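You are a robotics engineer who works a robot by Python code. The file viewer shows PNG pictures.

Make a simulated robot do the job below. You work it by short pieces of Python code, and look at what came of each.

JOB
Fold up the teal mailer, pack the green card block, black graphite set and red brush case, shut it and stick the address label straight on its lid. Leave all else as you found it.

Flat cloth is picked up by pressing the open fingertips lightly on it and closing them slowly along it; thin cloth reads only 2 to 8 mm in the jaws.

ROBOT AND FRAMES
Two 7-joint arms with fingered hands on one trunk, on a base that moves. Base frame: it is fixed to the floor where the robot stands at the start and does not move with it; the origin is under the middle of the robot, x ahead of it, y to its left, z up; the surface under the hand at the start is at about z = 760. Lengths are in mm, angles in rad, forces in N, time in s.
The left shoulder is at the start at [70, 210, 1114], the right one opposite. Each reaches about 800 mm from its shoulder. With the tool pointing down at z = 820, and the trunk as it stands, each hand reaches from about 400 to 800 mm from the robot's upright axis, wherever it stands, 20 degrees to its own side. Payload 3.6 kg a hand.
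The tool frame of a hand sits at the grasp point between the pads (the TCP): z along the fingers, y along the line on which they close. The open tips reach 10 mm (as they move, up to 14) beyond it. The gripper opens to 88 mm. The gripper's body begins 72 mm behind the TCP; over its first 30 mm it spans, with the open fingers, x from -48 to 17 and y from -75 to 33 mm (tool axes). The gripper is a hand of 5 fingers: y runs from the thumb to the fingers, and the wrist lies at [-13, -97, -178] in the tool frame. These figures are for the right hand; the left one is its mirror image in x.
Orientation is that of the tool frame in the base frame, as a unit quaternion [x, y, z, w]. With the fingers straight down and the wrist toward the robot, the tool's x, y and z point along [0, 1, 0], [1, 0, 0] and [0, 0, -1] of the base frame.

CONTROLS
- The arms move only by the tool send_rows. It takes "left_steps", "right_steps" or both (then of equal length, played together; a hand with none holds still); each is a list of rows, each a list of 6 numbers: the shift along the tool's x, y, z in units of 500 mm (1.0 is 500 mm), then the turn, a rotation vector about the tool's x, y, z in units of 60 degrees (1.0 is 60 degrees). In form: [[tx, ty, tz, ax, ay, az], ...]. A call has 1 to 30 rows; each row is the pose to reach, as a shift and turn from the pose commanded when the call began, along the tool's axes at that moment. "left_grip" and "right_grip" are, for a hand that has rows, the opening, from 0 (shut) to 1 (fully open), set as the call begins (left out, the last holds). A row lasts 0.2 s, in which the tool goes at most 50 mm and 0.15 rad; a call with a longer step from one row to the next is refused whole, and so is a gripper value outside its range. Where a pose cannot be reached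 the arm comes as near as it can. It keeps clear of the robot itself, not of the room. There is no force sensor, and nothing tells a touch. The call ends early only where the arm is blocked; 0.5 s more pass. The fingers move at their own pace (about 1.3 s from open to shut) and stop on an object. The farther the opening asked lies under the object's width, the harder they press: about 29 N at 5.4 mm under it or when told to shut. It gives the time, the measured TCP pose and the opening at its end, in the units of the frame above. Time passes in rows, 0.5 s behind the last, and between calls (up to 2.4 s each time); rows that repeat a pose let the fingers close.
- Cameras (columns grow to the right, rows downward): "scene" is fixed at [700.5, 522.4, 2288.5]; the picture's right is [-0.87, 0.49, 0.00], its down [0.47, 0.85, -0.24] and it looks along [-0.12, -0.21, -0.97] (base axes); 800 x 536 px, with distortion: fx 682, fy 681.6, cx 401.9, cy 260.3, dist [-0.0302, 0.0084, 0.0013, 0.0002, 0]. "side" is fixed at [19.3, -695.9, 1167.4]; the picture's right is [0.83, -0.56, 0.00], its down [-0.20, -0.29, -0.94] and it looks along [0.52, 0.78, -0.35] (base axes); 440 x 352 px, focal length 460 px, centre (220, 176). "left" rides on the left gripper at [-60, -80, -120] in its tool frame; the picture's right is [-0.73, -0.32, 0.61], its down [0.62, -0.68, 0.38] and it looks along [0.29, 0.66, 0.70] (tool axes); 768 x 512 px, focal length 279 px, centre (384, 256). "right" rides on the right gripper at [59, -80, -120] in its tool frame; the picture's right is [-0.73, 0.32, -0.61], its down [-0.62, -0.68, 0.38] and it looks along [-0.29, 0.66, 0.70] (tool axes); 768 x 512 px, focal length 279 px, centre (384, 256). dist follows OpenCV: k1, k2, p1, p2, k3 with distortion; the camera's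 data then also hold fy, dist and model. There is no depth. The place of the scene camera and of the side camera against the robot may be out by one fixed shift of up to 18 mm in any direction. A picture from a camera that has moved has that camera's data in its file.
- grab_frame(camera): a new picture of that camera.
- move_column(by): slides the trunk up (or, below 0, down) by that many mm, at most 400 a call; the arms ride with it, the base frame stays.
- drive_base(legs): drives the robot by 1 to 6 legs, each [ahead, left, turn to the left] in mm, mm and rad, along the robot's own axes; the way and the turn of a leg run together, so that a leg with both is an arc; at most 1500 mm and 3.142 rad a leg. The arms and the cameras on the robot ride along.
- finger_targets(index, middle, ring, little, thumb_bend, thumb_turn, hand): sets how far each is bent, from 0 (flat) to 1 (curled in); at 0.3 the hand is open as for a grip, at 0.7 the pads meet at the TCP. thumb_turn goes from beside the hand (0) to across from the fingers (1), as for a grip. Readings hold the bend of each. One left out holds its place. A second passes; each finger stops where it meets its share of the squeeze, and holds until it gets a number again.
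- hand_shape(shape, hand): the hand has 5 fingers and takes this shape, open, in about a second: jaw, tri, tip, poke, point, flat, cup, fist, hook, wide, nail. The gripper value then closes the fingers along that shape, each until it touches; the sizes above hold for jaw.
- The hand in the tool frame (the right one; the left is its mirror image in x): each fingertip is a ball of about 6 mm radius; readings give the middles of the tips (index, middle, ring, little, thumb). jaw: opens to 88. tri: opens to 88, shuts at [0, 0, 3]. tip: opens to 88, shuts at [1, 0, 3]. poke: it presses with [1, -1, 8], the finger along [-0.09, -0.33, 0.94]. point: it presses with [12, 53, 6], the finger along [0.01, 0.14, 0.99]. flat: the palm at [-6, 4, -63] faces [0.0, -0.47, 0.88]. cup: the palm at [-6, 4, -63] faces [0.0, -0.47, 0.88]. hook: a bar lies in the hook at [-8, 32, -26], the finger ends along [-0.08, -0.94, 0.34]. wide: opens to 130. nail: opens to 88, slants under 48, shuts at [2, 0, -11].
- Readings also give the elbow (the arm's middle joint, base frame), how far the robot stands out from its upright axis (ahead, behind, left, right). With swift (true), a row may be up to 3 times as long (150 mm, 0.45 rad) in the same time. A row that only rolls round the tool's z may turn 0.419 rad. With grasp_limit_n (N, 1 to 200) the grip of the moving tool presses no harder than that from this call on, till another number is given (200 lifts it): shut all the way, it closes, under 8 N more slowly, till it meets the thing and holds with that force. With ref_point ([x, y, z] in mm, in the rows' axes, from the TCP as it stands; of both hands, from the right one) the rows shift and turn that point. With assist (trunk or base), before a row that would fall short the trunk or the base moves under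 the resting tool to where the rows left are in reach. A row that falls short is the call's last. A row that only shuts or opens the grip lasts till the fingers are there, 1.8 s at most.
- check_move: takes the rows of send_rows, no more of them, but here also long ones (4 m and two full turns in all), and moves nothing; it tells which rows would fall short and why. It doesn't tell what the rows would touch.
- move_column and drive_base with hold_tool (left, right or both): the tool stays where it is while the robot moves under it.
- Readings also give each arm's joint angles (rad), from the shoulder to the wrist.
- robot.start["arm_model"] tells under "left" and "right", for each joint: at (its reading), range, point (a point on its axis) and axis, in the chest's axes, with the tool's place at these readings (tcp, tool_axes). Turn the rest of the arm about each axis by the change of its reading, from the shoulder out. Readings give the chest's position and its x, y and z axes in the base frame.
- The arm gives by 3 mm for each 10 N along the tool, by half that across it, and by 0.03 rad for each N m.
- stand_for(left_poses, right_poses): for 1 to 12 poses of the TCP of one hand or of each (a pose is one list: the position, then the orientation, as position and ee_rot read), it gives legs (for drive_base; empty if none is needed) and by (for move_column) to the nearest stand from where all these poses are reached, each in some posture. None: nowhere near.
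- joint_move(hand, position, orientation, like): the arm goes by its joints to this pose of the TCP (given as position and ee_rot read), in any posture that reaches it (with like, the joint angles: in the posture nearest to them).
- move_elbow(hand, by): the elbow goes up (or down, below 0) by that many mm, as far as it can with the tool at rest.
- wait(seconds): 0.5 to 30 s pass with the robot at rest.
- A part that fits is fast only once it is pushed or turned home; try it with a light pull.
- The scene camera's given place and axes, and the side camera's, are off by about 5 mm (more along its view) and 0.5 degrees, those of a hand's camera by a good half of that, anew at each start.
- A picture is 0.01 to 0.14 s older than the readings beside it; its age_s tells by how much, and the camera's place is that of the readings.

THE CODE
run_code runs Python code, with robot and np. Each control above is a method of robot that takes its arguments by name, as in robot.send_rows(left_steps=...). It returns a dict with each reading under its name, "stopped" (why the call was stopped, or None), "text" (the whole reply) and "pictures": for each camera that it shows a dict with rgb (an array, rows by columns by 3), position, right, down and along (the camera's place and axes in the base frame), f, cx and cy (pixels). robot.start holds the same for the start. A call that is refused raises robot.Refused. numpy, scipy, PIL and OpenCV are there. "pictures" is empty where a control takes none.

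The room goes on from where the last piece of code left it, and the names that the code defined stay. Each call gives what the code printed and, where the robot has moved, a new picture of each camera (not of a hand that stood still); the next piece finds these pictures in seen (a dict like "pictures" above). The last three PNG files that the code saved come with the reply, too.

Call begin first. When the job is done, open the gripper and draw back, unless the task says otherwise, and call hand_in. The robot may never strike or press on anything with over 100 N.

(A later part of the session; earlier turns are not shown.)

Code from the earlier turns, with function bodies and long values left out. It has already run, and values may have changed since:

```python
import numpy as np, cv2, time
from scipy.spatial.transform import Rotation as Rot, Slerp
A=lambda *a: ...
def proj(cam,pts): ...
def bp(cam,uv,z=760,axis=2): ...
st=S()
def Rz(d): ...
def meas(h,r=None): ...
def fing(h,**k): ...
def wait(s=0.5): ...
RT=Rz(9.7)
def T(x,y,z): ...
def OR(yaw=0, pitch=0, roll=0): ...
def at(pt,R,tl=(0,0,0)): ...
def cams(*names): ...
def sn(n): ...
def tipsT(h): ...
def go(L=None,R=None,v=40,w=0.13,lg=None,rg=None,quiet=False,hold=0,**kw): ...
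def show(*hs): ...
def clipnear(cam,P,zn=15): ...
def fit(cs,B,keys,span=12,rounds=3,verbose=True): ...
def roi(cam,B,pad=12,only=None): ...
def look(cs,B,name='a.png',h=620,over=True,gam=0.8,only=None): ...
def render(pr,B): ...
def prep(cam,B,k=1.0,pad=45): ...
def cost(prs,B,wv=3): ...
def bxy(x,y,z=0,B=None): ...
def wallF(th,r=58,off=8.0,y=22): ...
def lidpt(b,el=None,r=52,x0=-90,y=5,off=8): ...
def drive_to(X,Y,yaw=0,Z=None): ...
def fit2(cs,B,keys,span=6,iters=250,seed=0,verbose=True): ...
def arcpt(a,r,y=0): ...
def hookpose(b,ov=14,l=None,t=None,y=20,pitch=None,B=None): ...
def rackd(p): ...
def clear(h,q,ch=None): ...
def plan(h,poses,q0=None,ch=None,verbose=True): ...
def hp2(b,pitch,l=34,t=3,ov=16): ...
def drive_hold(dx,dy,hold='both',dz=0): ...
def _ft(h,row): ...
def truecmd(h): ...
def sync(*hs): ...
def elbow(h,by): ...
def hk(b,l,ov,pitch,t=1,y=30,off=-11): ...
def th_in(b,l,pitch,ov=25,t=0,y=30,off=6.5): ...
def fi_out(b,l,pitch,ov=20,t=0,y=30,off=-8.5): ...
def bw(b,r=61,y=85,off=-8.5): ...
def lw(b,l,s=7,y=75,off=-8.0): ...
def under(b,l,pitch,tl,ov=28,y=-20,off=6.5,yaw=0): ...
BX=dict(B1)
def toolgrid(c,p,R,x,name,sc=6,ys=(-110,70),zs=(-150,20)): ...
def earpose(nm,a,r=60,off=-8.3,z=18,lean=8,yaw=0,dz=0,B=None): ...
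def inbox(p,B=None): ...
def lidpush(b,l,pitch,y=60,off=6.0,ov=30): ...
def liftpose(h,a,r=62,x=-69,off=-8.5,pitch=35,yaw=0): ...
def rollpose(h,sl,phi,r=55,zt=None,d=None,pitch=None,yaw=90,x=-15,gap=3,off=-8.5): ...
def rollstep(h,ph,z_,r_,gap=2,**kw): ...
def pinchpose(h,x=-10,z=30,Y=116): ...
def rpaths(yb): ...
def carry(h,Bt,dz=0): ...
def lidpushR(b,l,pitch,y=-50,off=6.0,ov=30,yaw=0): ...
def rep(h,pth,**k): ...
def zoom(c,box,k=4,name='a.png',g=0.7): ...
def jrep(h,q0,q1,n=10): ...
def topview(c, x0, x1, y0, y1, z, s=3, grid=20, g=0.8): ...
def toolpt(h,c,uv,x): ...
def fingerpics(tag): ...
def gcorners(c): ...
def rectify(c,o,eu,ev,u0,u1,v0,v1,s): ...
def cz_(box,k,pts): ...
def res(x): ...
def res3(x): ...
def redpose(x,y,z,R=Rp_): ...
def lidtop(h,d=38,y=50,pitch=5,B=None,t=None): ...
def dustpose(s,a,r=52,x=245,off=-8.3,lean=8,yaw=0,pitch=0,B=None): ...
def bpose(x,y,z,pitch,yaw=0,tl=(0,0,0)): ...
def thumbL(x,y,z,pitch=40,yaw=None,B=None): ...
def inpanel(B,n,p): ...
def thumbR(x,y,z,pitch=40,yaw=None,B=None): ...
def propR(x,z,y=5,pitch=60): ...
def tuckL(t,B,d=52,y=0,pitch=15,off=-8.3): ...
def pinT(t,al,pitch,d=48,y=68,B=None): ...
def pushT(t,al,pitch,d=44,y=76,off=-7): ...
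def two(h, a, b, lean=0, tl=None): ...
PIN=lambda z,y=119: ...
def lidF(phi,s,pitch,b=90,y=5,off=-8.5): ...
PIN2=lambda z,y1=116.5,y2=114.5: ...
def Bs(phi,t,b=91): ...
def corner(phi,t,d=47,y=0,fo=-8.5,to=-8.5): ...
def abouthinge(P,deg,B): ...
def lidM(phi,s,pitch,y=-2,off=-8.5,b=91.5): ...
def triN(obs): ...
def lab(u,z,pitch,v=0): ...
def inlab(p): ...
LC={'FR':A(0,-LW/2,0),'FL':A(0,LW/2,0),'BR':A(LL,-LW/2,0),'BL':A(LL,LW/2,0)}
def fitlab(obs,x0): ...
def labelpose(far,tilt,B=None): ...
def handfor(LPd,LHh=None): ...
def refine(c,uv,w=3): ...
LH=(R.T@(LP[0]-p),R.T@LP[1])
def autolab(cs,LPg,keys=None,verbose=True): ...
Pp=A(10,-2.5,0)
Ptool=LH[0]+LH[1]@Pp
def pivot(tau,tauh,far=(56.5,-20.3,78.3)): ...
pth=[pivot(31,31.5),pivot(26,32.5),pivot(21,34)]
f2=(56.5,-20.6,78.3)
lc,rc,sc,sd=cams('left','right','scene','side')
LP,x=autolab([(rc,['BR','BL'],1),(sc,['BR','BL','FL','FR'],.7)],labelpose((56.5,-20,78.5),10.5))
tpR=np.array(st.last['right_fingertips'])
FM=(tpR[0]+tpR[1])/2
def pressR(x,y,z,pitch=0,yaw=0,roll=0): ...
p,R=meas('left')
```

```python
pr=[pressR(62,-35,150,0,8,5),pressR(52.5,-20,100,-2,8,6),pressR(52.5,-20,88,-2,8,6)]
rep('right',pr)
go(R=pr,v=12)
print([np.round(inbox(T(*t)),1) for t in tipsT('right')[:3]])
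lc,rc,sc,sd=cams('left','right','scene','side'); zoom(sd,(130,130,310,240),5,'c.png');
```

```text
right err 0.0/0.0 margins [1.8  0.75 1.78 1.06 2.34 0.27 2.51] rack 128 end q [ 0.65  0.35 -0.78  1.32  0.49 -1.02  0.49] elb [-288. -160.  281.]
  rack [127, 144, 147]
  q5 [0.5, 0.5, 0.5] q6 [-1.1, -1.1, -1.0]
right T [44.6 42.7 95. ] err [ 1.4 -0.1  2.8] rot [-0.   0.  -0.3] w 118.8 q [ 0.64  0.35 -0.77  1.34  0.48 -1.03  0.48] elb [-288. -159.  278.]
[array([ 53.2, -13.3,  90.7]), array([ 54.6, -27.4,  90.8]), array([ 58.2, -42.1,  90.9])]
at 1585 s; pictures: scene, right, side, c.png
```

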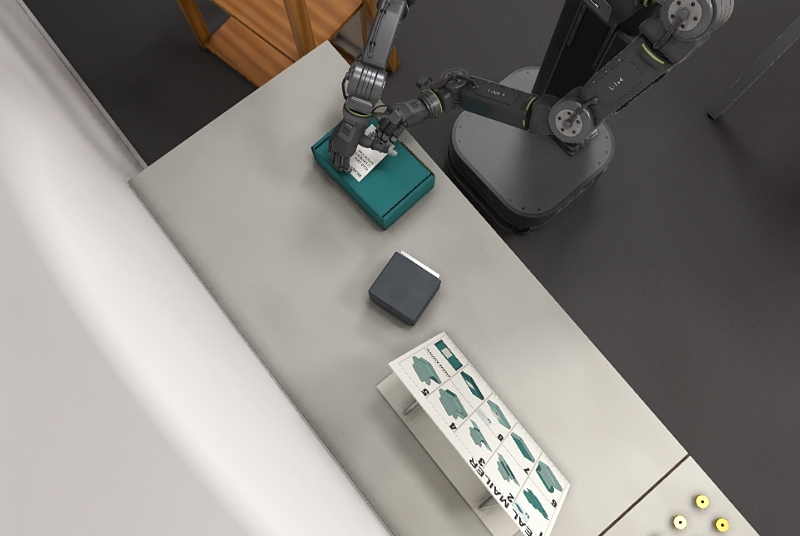

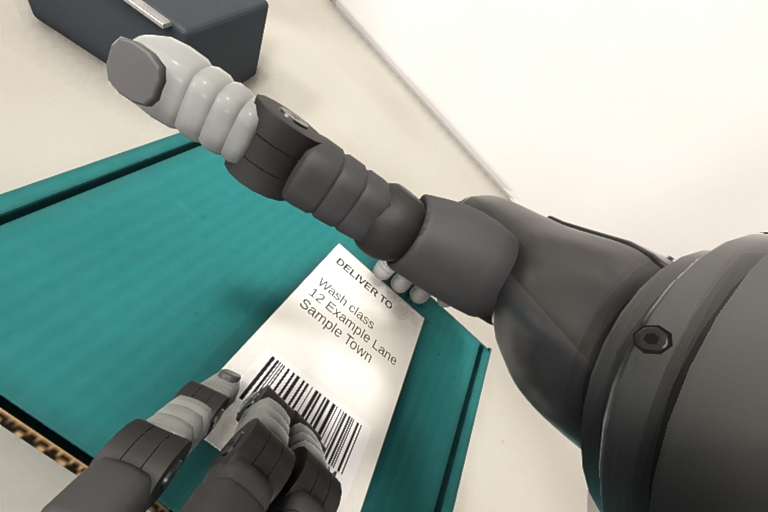

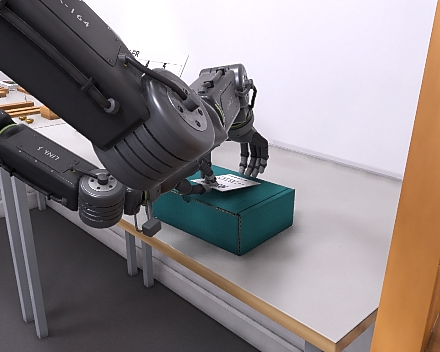

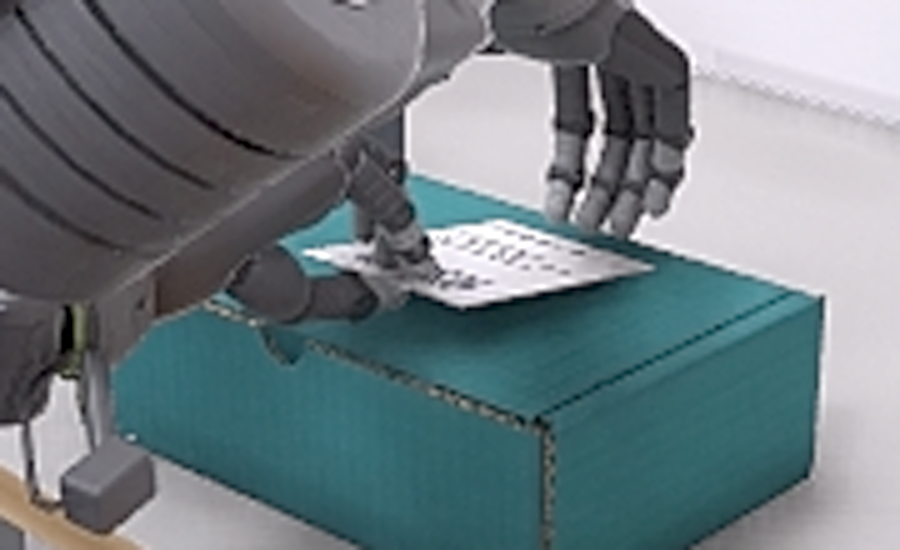

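```python
go(R=[pressR(49,-20,85,-2,6,6),pressR(49,-20,81.5,-2,6,6)],v=2)
print([np.round(inbox(T(*t)),1) for t in tipsT('right')[:3]], st.last['right_fingertips'][:3]); show('left'); print(st.last['left_fingertips'])
lc,rc,sc,sd=cams('left','right','scene','side'); zoom(sd,(130,130,310,240),5,'c.png'); zoom(rc,(200,220,480,512),3,'b.png',g=1); zoom(lc,(280,200,520,420),4,'a.png',g=.7);
```

```text
right T [41.4 43.2 89.2] err [ 1.8 -0.2  3.5] rot [ 0.  -0.2  0.1] w 118.8 q [ 0.62  0.34 -0.76  1.35  0.44 -1.03  0.53] elb [-292. -161.  278.]
[array([ 50.2, -13.2,  85. ]), array([ 50.2, -28.3,  83.1]), array([ 54.5, -42.2,  85.2])] [[5.2, 28.2, 3.9], [-9.9, 26.6, 4.2], [-23.9, 29.2, 0.6]]
left T [-28.8  36.2  98.6] err [ 0.4 -0.8 -0.6] rot [0.2 0.2 0.2] w 0.0 q [ 0.52 -0.03 -1.45  1.08 -1.24 -1.17  1.77] elb [-337.  309.  241.]
[[-5.0, 2.9, 3.0], [8.5, -1.1, 2.0], [22.2, 2.9, -1.4], [37.7, 5.4, -8.6], [-1.3, -8.0, 2.5]]
at 1586 s; pictures: scene, right, side, c.png, b.png, a.png
```

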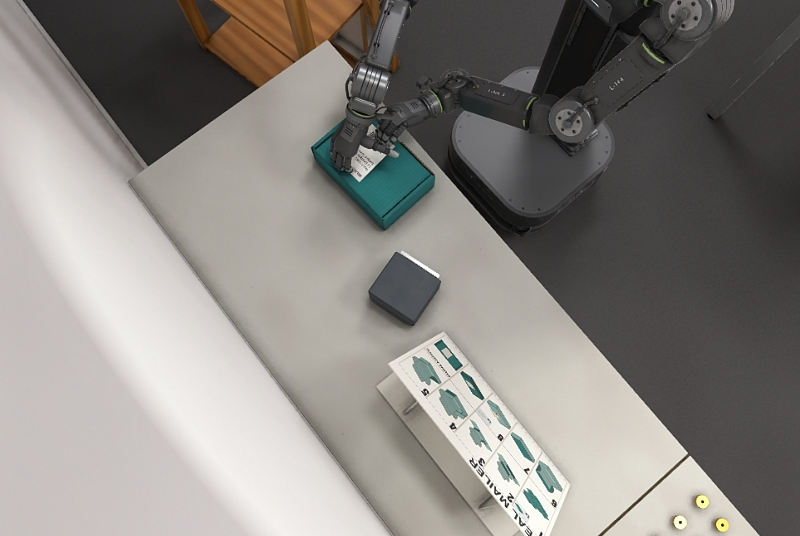

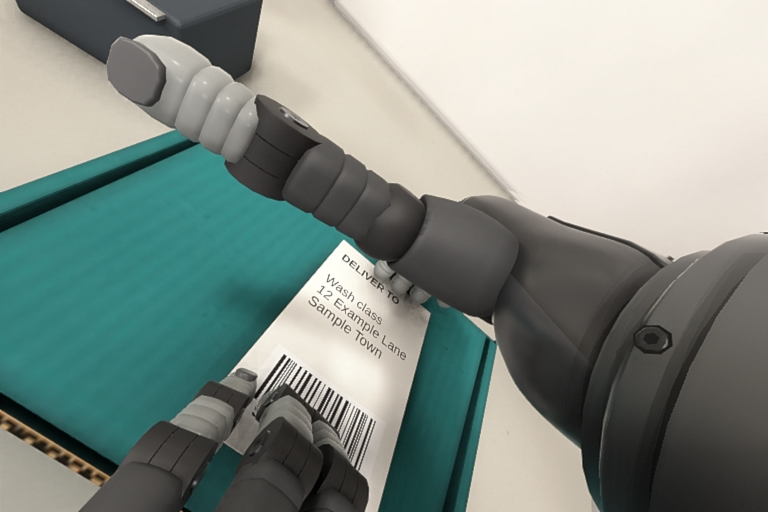

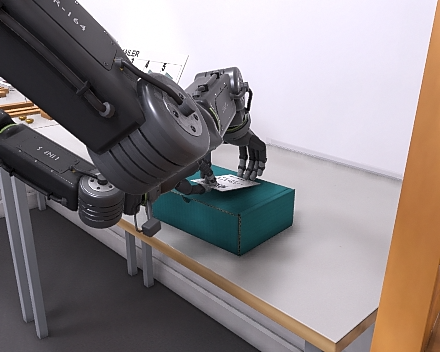

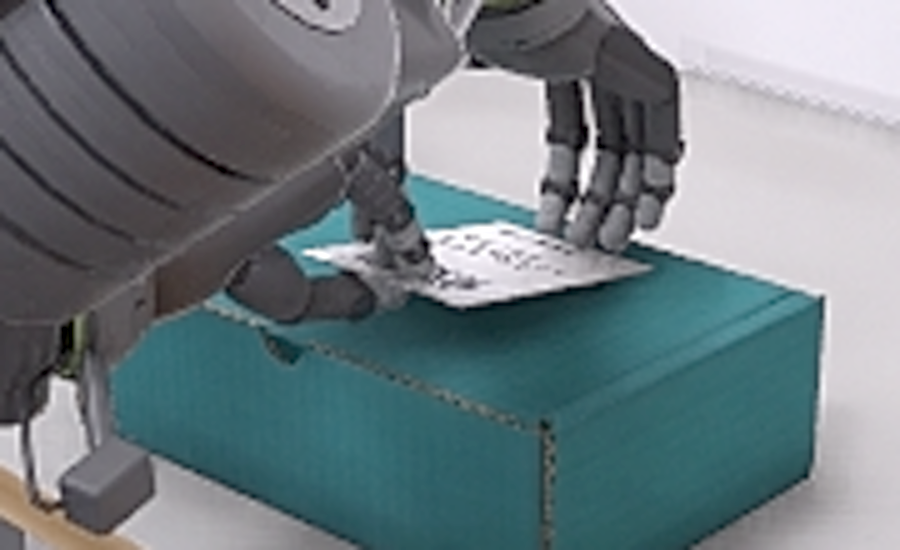

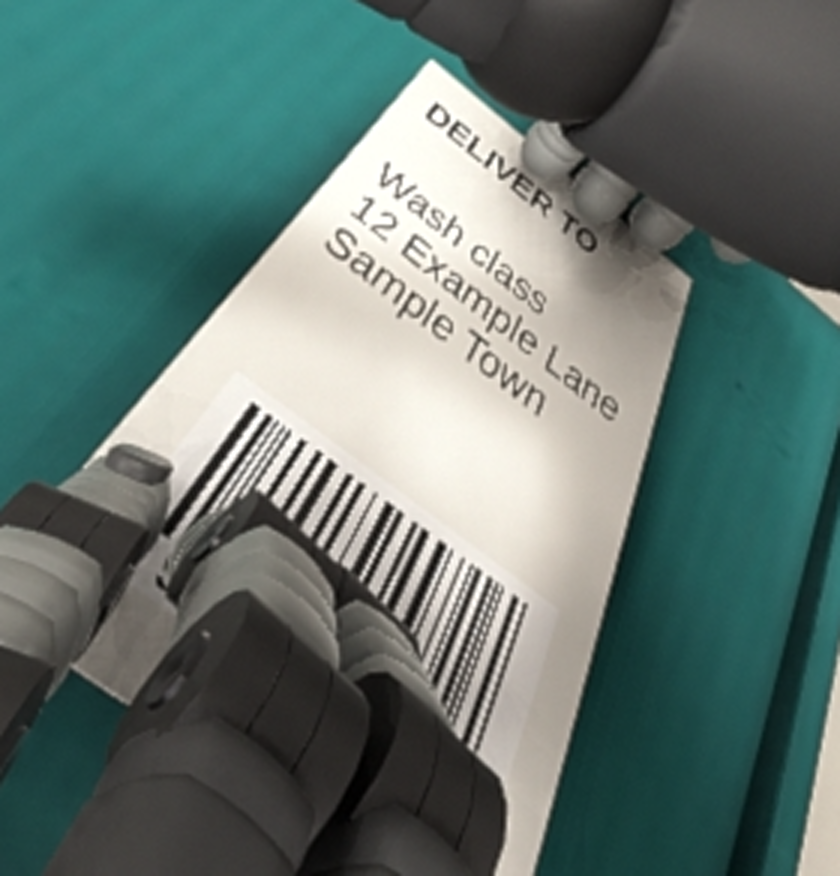

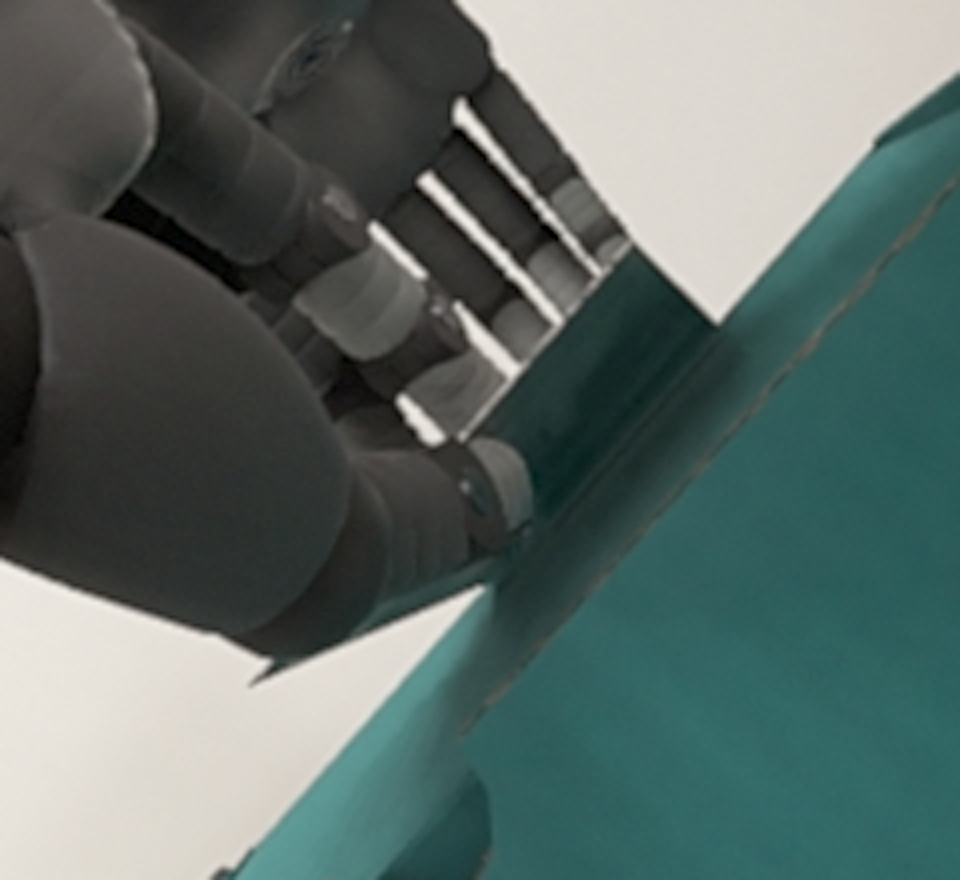

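```python
go(R=[pressR(49,-20,80,-2,6,6)],v=2,quiet=True)
fing('left',index=0.5,middle=0.5,ring=0.45,little=0.45); wait(1.5); print(st.last['left_fingertips'])
lc,rc,sc,sd=cams('left','right','scene','side'); zoom(lc,(280,200,520,420),4,'a.png',g=.7);zoom(sd,(130,130,310,240),5,'c.png');
```

```text
[[-3.6, 21.1, 3.6], [8.5, 17.1, 2.5], [23.6, 26.5, 1.2], [35.8, 34.3, -10.1], [-1.3, -8.0, 2.5]]
at 1590 s; pictures: scene, left, side, a.png, c.png
```

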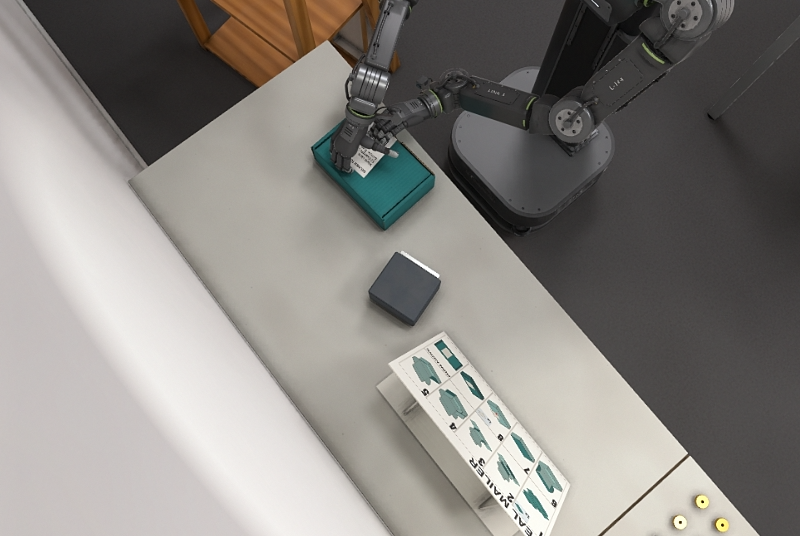

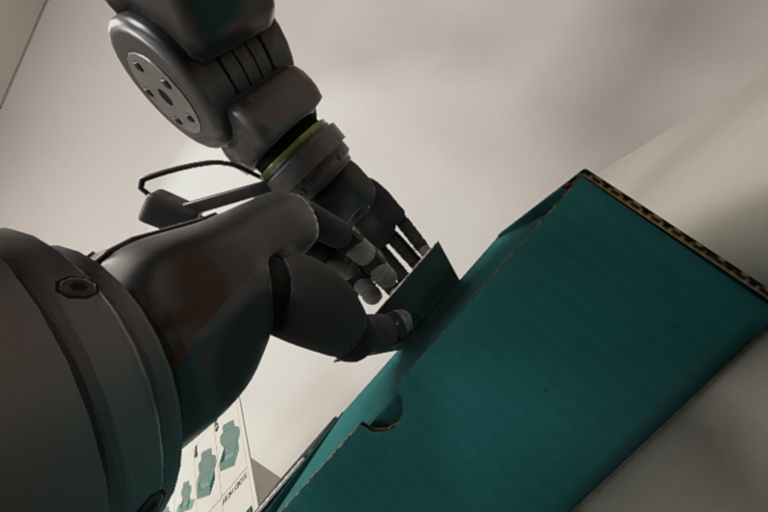

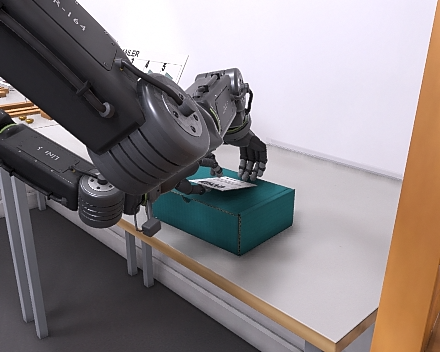

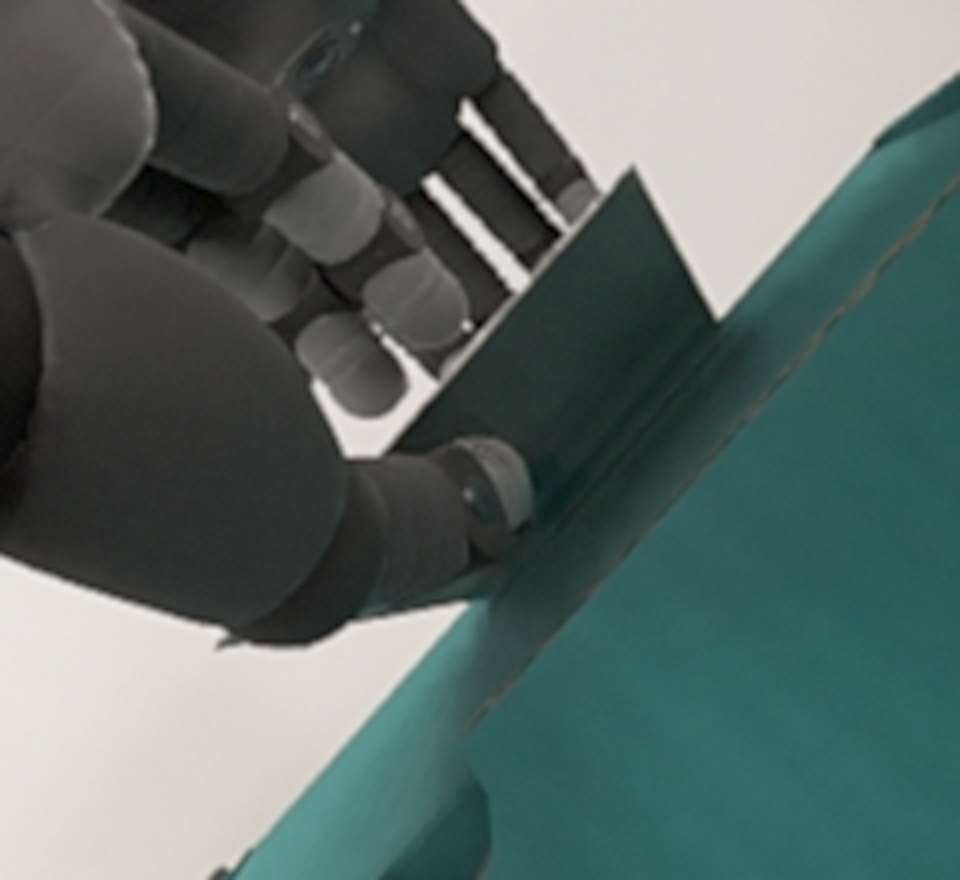

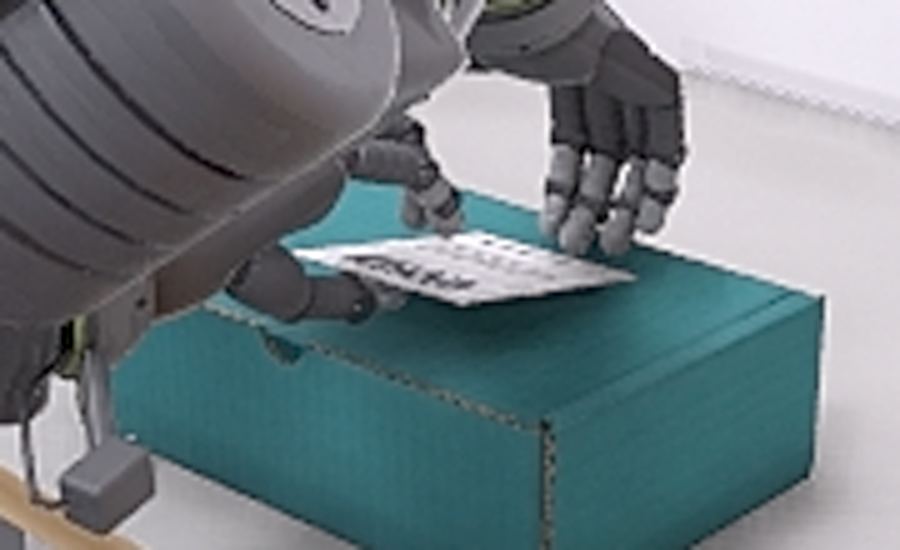

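```python
print([np.round(inbox(T(*t)),1) for t in tipsT('right')[:3]], st.last['right_fingertips'][:3]); show()
zoom(rc,(160,220,480,512),3,'b.png',g=1); zoom(sc,(320,110,440,225),8,'c.png',g=1.0);
```

```text
[array([ 49.9, -14. ,  84.7]), array([ 45.9, -25.7,  82.6]), array([ 52.4, -43. ,  84.4])] [[5.5, 29.2, 2.7], [-5.9, 24.0, 3.8], [-23.5, 28.5, 0.0]]
left T [-28.9  36.   98.7] err [ 0.3 -1.  -0.5] rot [0.1 0.2 0. ] w 15.4 q [ 0.52 -0.03 -1.45  1.08 -1.24 -1.16  1.77] elb [-337.  309.  241.]
right T [40.1 42.2 87.7] err [ 0.5 -1.3  3.5] rot [ 0.  -0.3  0.1] w 118.8 q [ 0.62  0.34 -0.76  1.34  0.44 -1.03  0.52] elb [-292. -161.  278.]
at 1590 s; pictures: b.png, c.png
```

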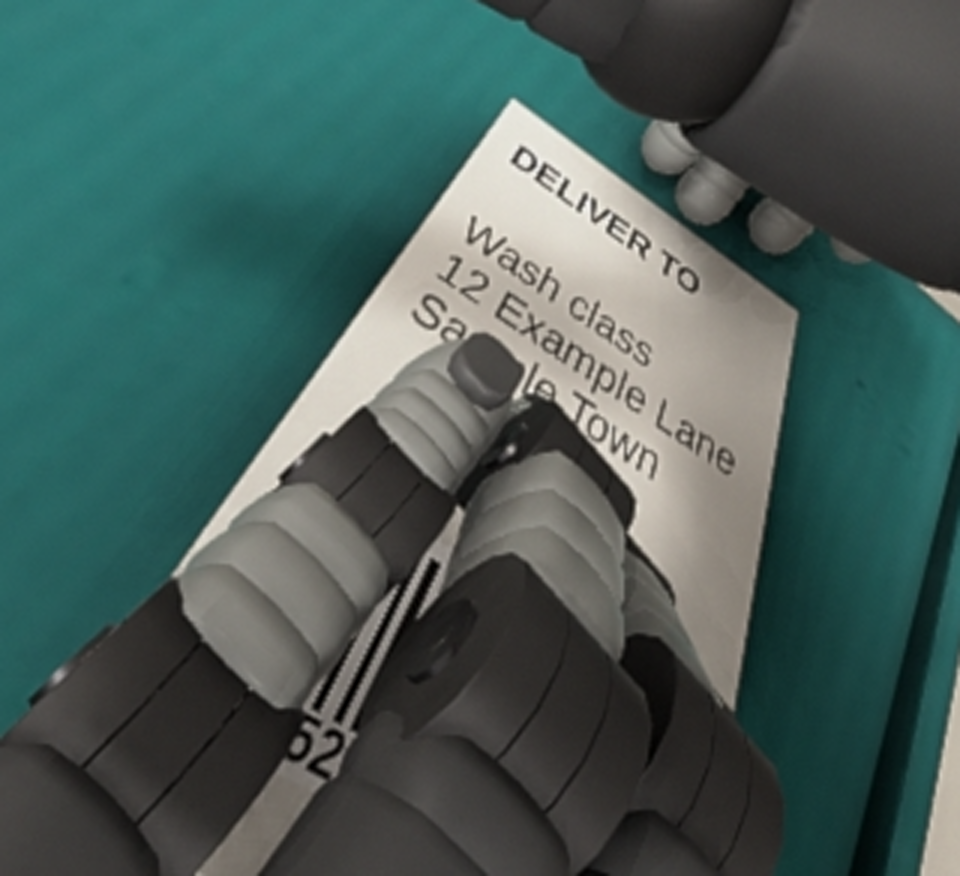

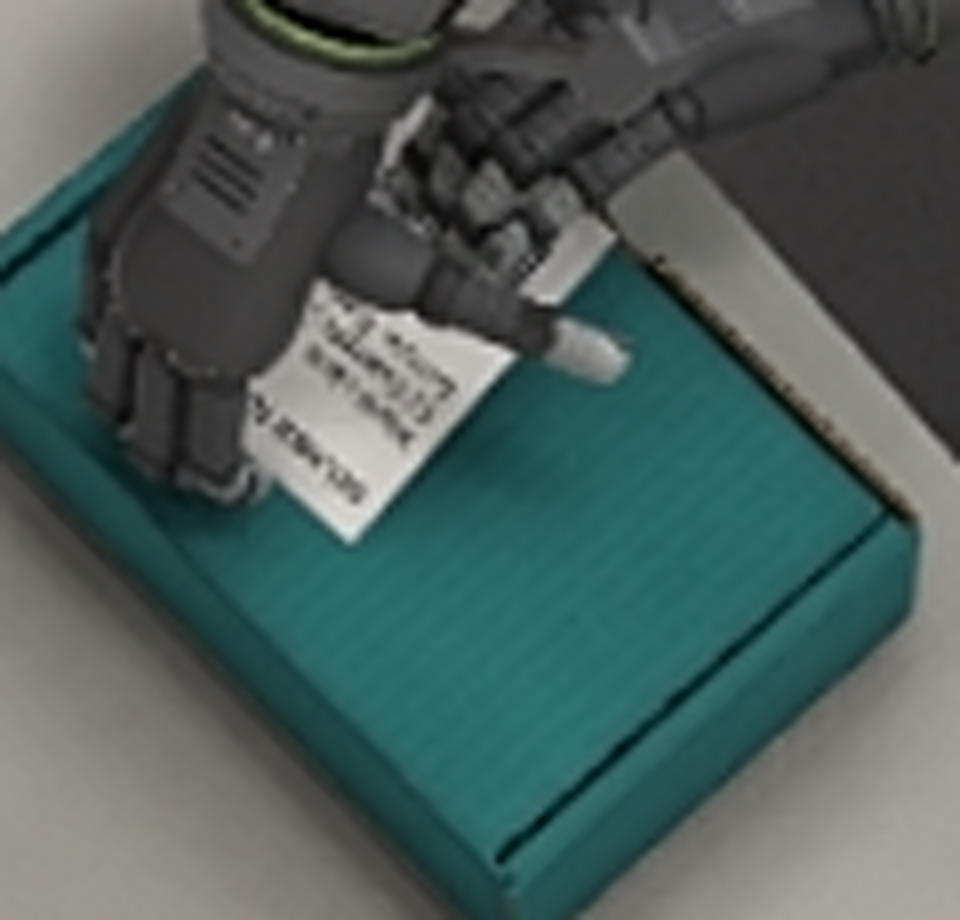

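```python
for k,uv in zip(('BL','BR'),cz_((160,220),3,[(513,97),(798,315)])): print(k,np.round(inbox(bp(rc,uv,T(0,0,78.4)[2])),1))
uv=cz_((320,110),8,[(350,545),(616,236)]); print('scene BL',np.round(inbox(bp(sc,uv[0],T(0,0,78.4)[2])),1),'FL',np.round(inbox(bp(sc,uv[1],T(0,0,100)[2])),1))
go(R=[pressR(54,-20,88,-2,6,6),pressR(58,-20,100,-2,6,6)],v=4,quiet=True)
fing('left',index=0.66,middle=0.67); wait(1.5); print(st.last['left_fingertips'],st.last['left_bend'])
print([np.round(inbox(T(*t)),1) for t in tipsT('left')])
lc,rc,sc,sd=cams('left','right','scene','side'); zoom(lc,(280,200,520,420),4,'a.png',g=.7);zoom(sd,(130,130,310,240),5,'c.png');zoom(rc,(160,220,480,512),3,'b.png',g=1);
```

```text
BL [40.5 18.2 78.4]
BR [ 45.2 -57.3  78.4]
scene BL [41.7 16.  78.4] FL [-69.6   6.3 100. ]
[[-5.3, 11.3, 4.2], [8.9, 9.2, 3.7], [22.9, 33.6, 0.0], [36.1, 35.8, -9.9], [-1.3, -8.0, 2.5]] [0.64, 0.66, 0.45, 0.45, 0.67, 1.0]
[array([-38.8, -32. , 104.6]), array([-38.1, -17.7, 105.9]), array([-26.2, -10. , 130.4]), array([-31.3,   2.5, 140.2]), array([-49.8, -23.3,  90.6])]
at 1595 s; pictures: scene, right, left, side, a.png, c.png, b.png
```

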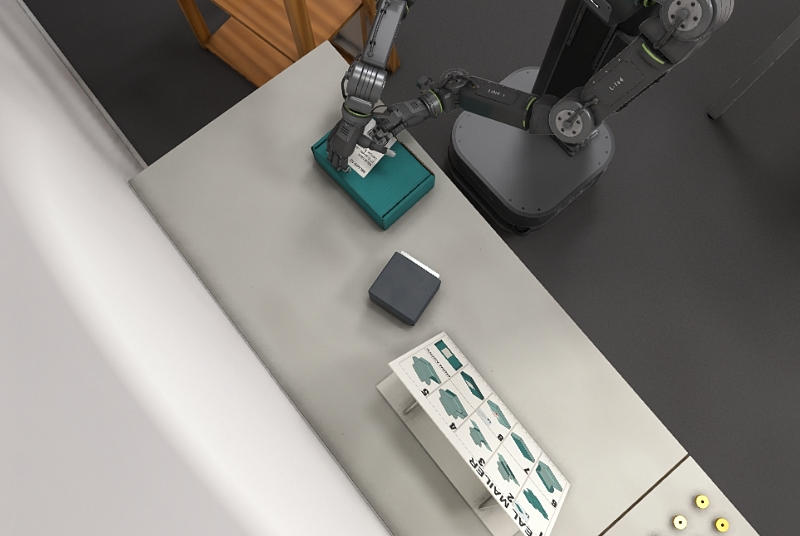

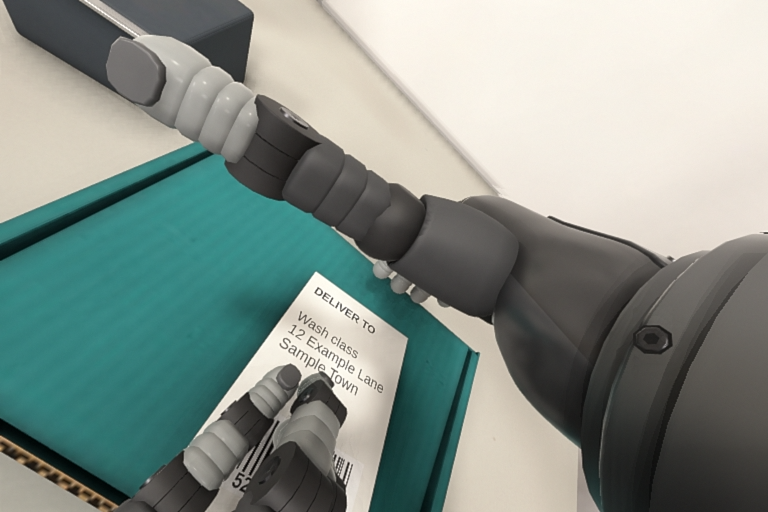

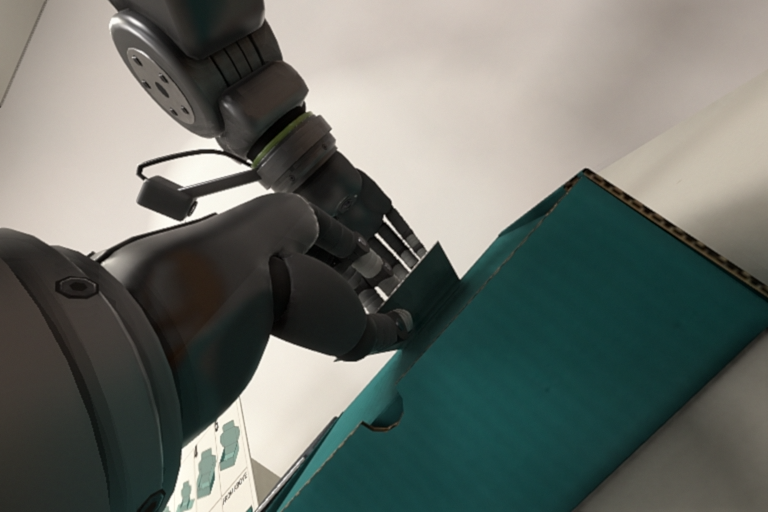

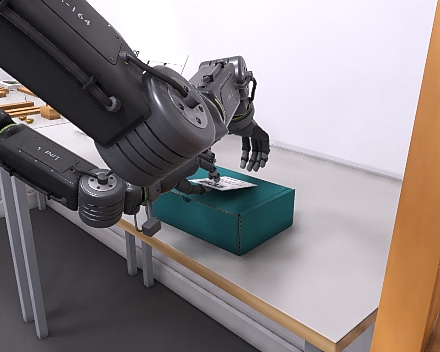

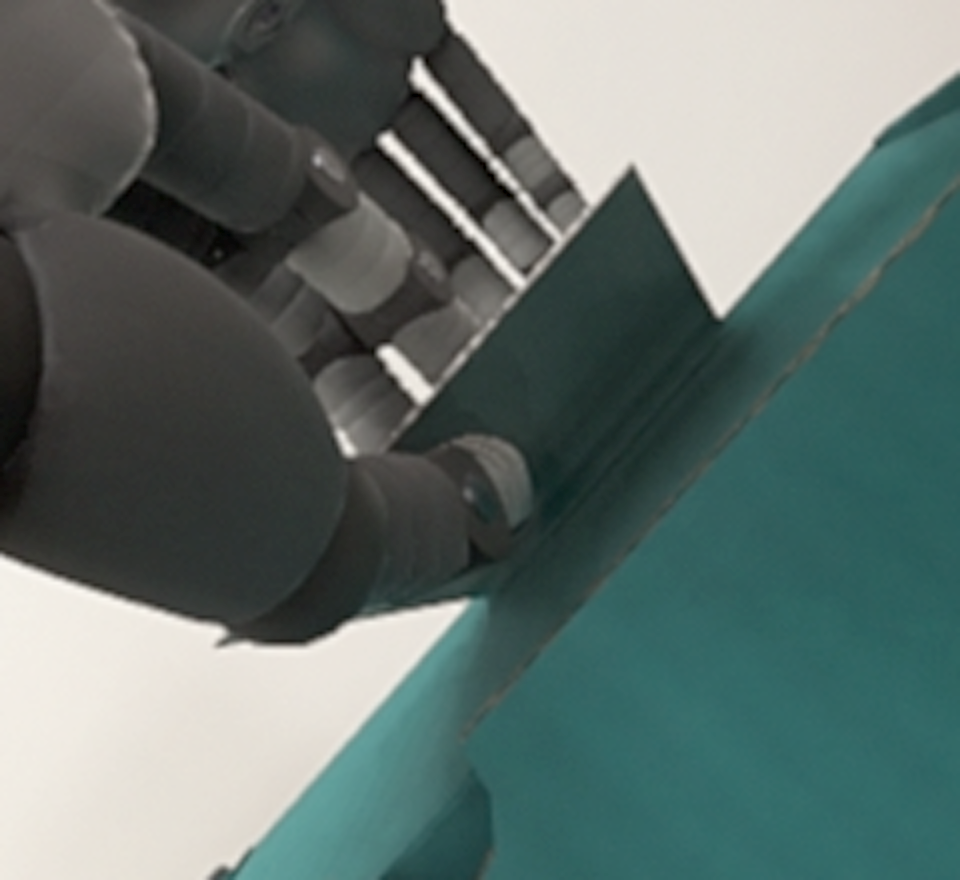

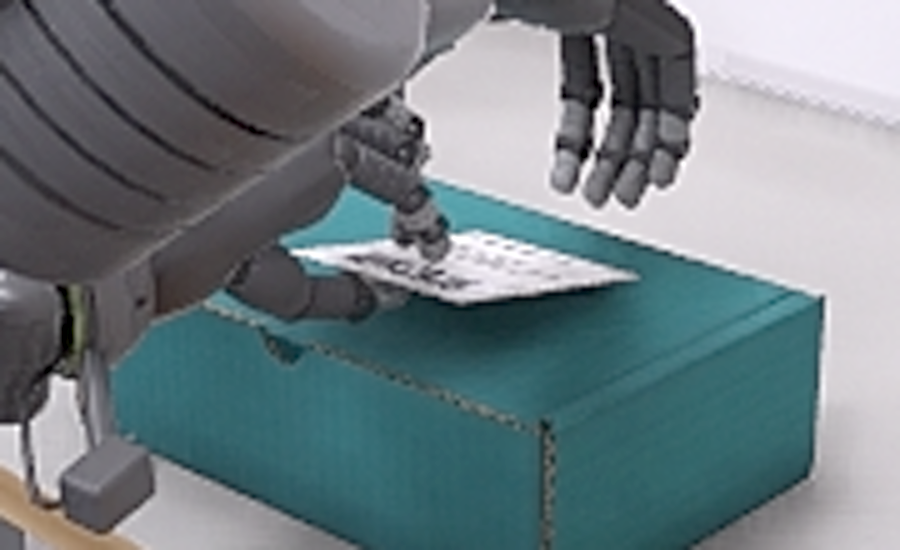

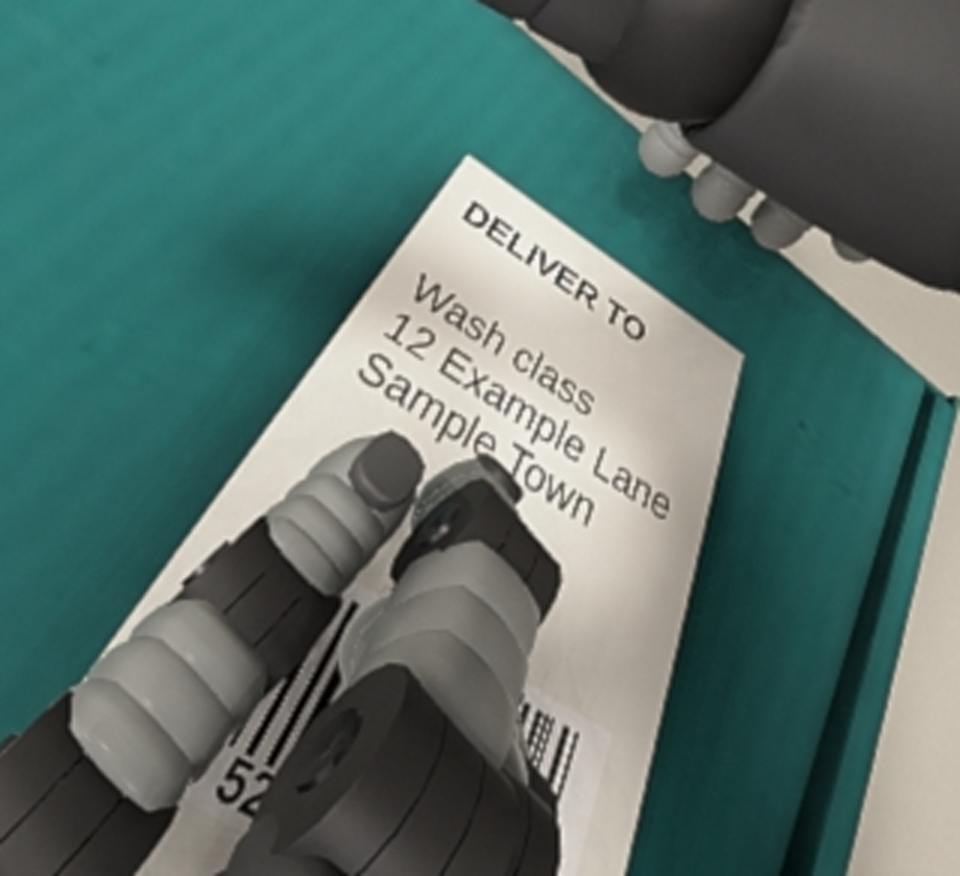

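```python
def faredge(c,guess,z=78.4):
    out={}
    for k,g in guess.items():
        uv0=proj(c,T(*bxy(g[0],g[1],z))[None])[0]
        im=cv2.cvtColor(c['rgb'],cv2.COLOR_RGB2GRAY).astype(np.float32)
        x0,y0=int(uv0[0])-25,int(uv0[1])-25; sub=c['rgb'][y0:y0+51,x0:x0+51].astype(int); m=(sub[...,0]>140)&(sub[...,0]>=sub[...,1]-12)
        ys,xs=np.nonzero(m); P=np.array([inbox(bp(c,(x0+a,y0+b),T(0,0,z)[2]))[:2] for a,b in zip(xs,ys)])
        ok=P[:,0]<70; P=P[ok]; xs=xs[ok]; ys=ys[ok]
        i=np.argmax(P[:,0]+(1 if k=='BL' else -1)*P[:,1]); uv=refine(c,(float(x0+xs[i]),float(y0+ys[i])))
        out[k]=inbox(bp(c,uv,T(0,0,z)[2]))[:2]
    d=out['BL']-out['BR']; print({k:np.round(v,1) for k,v in out.items()},'mid',np.round((out['BL']+out['BR'])/2,1),'yaw %.1f'%np.degrees(np.arctan2(-d[0],d[1])),'w %.1f'%np.linalg.norm(d)); return out
FE=faredge(rc,{'BL':(40.5,18),'BR':(45,-57)})
dY=RT@Rz(BX['th'])@A(0,1,0); dX=RT@Rz(BX['th'])@A(1,0,0)
p,R=st.cmd['left']
go(L=[(p+A(0,0,4)+dY*3,R),(p+A(0,0,4)+dY*5.5+dX*8,R)],v=2)
print([np.round(inbox(T(*t)),1) for t in tipsT('left')])
lc,rc,sc,sd=cams('left','right','scene','side'); FE=faredge(rc,{'BL':(48,18),'BR':(50,-57)})
zoom(lc,(280,200,520,420),4,'a.png',g=.7);zoom(sd,(130,130,310,240),5,'c.png');zoom(rc,(160,220,480,512),3,'b.png',g=1);
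```

```text
{'BL': array([39.4, 15. ]), 'BR': array([ 46. , -59.7])} mid [ 42.7 -22.4] yaw 5.1 w 75.1
left T [-21.6  43.7 102.5] err [ 0.1  0.7 -0.7] rot [ 0.1  0.1 -0.1] w 5.8 q [ 0.53 -0.01 -1.44  1.1  -1.23 -1.15  1.77] elb [-334.  314.  241.]
[array([-31.2, -25.2, 108.4]), array([-30.5, -10.9, 109.7]), array([-18.6,  -3.2, 134.2]), array([-23.7,   9.3, 144. ]), array([-42.1, -16.5,  94.4])]
{'BL': array([48.7, 15.8]), 'BR': array([ 49.4, -59.8])} mid [ 49. -22.] yaw 0.6 w 75.6
at 1597 s; pictures: scene, left, side, a.png, c.png, b.png
```

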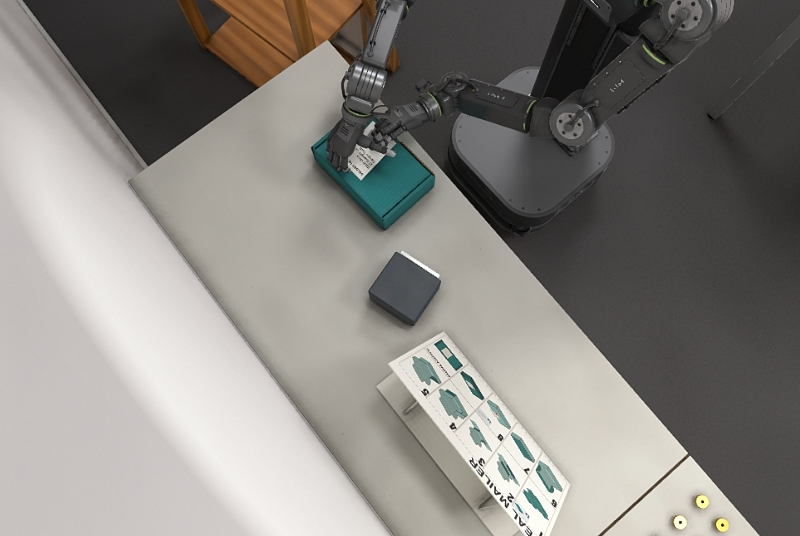

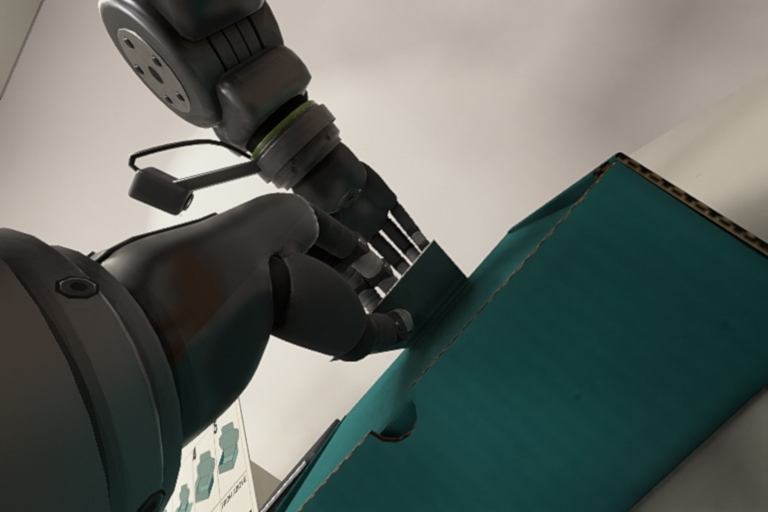

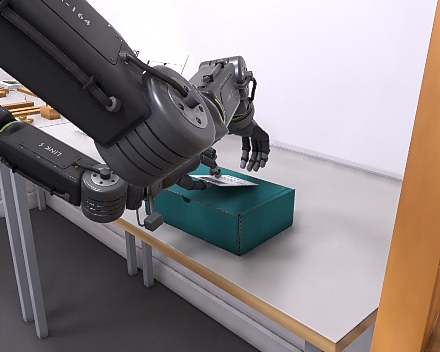

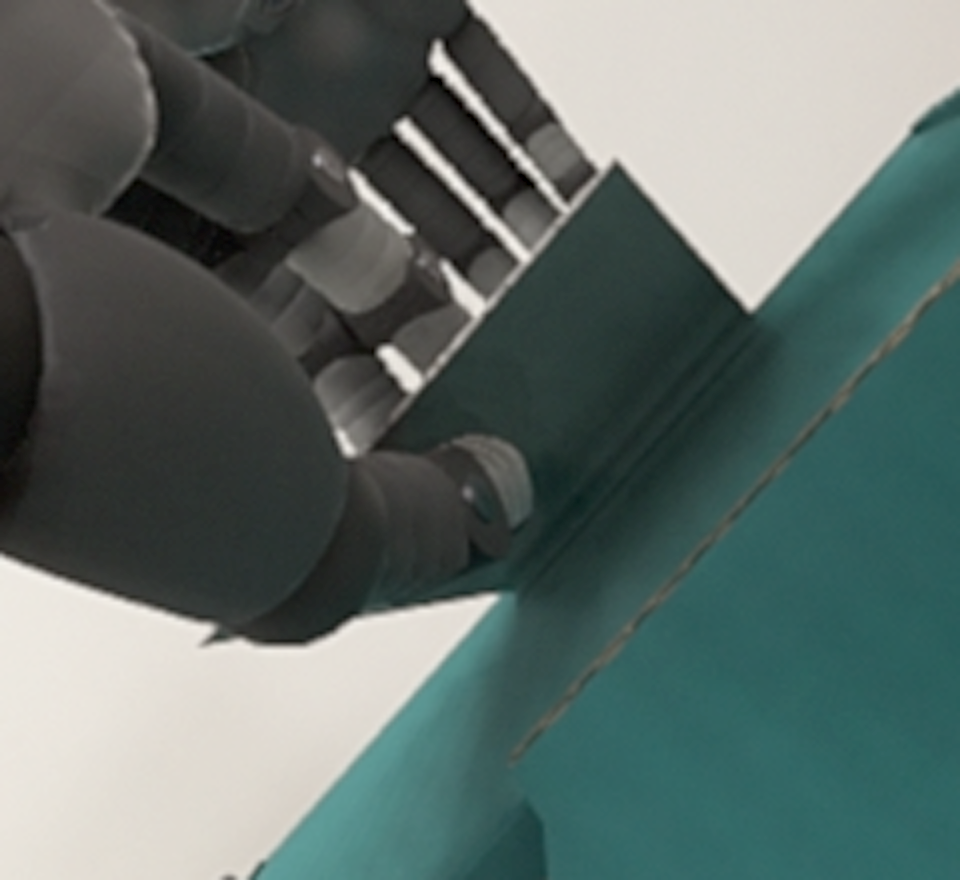

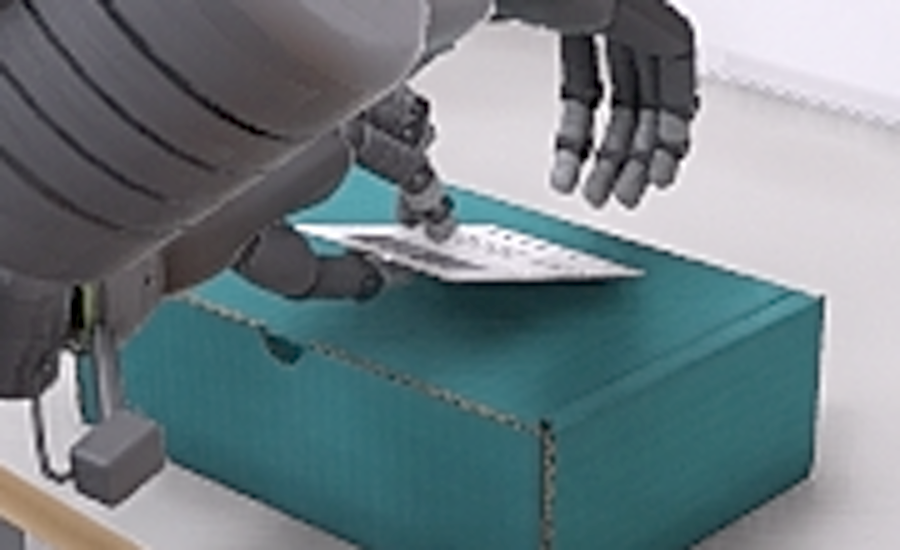

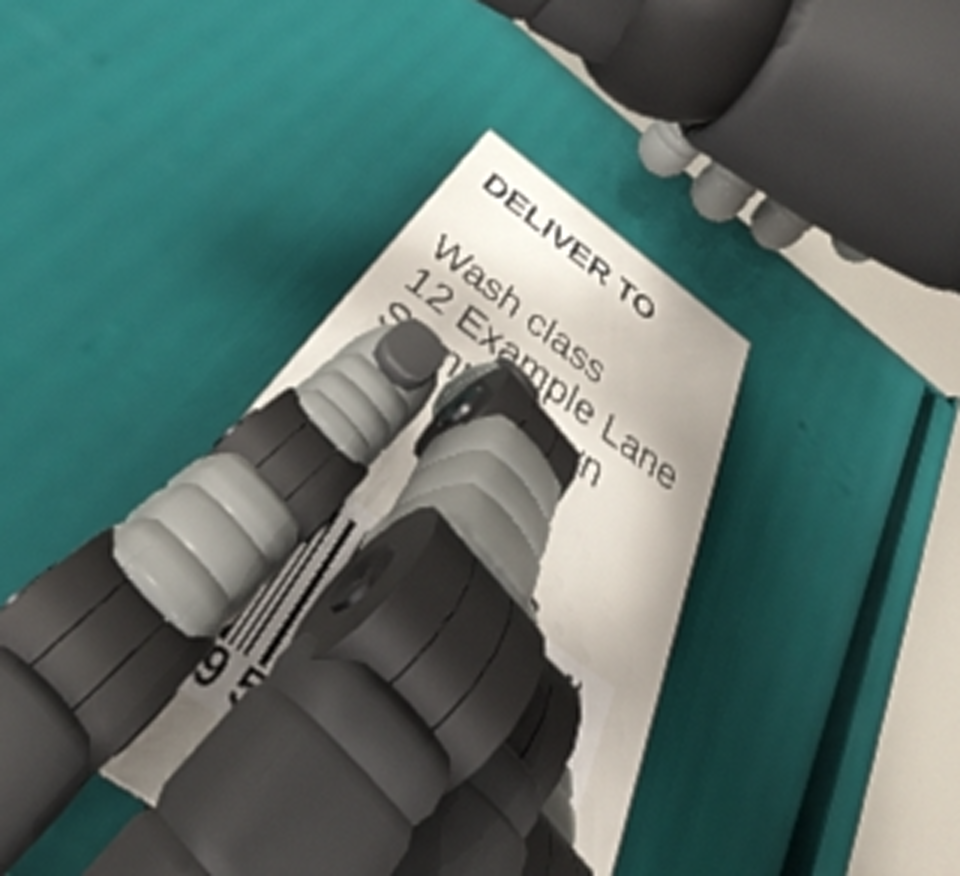

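```python
p,R=st.cmd['left']
go(L=[(p+dX*8.5+dY*0.7,R)],v=2,quiet=True)
rc=cams('right')[0]; print(np.round(inbox(T(*tipsT('left')[4])),1)); FE=faredge(rc,{'BL':(56,17),'BR':(57,-59)})
p,R=st.cmd['left']
go(L=[(p-dX*8,R)],v=2,quiet=True)
lc,rc,sc,sd=cams('left','right','scene','side'); print(np.round(inbox(T(*tipsT('left')[4])),1)); FE=faredge(rc,{'BL':(54,17),'BR':(54,-59)})
zoom(lc,(280,200,520,420),4,'a.png',g=.7);zoom(sd,(130,130,310,240),5,'c.png');
```

```text
[-32.  -15.8  94.1]
{'BL': array([55.9, 13.2]), 'BR': array([ 55. , -60.8])} mid [ 55.5 -23.8] yaw -0.7 w 74.0
[-39.5 -15.8  94.3]
{'BL': array([55.8, 14.9]), 'BR': array([ 54.5, -60.7])} mid [ 55.1 -22.9] yaw -1.0 w 75.6
at 1600 s; pictures: scene, side, a.png, c.png
```

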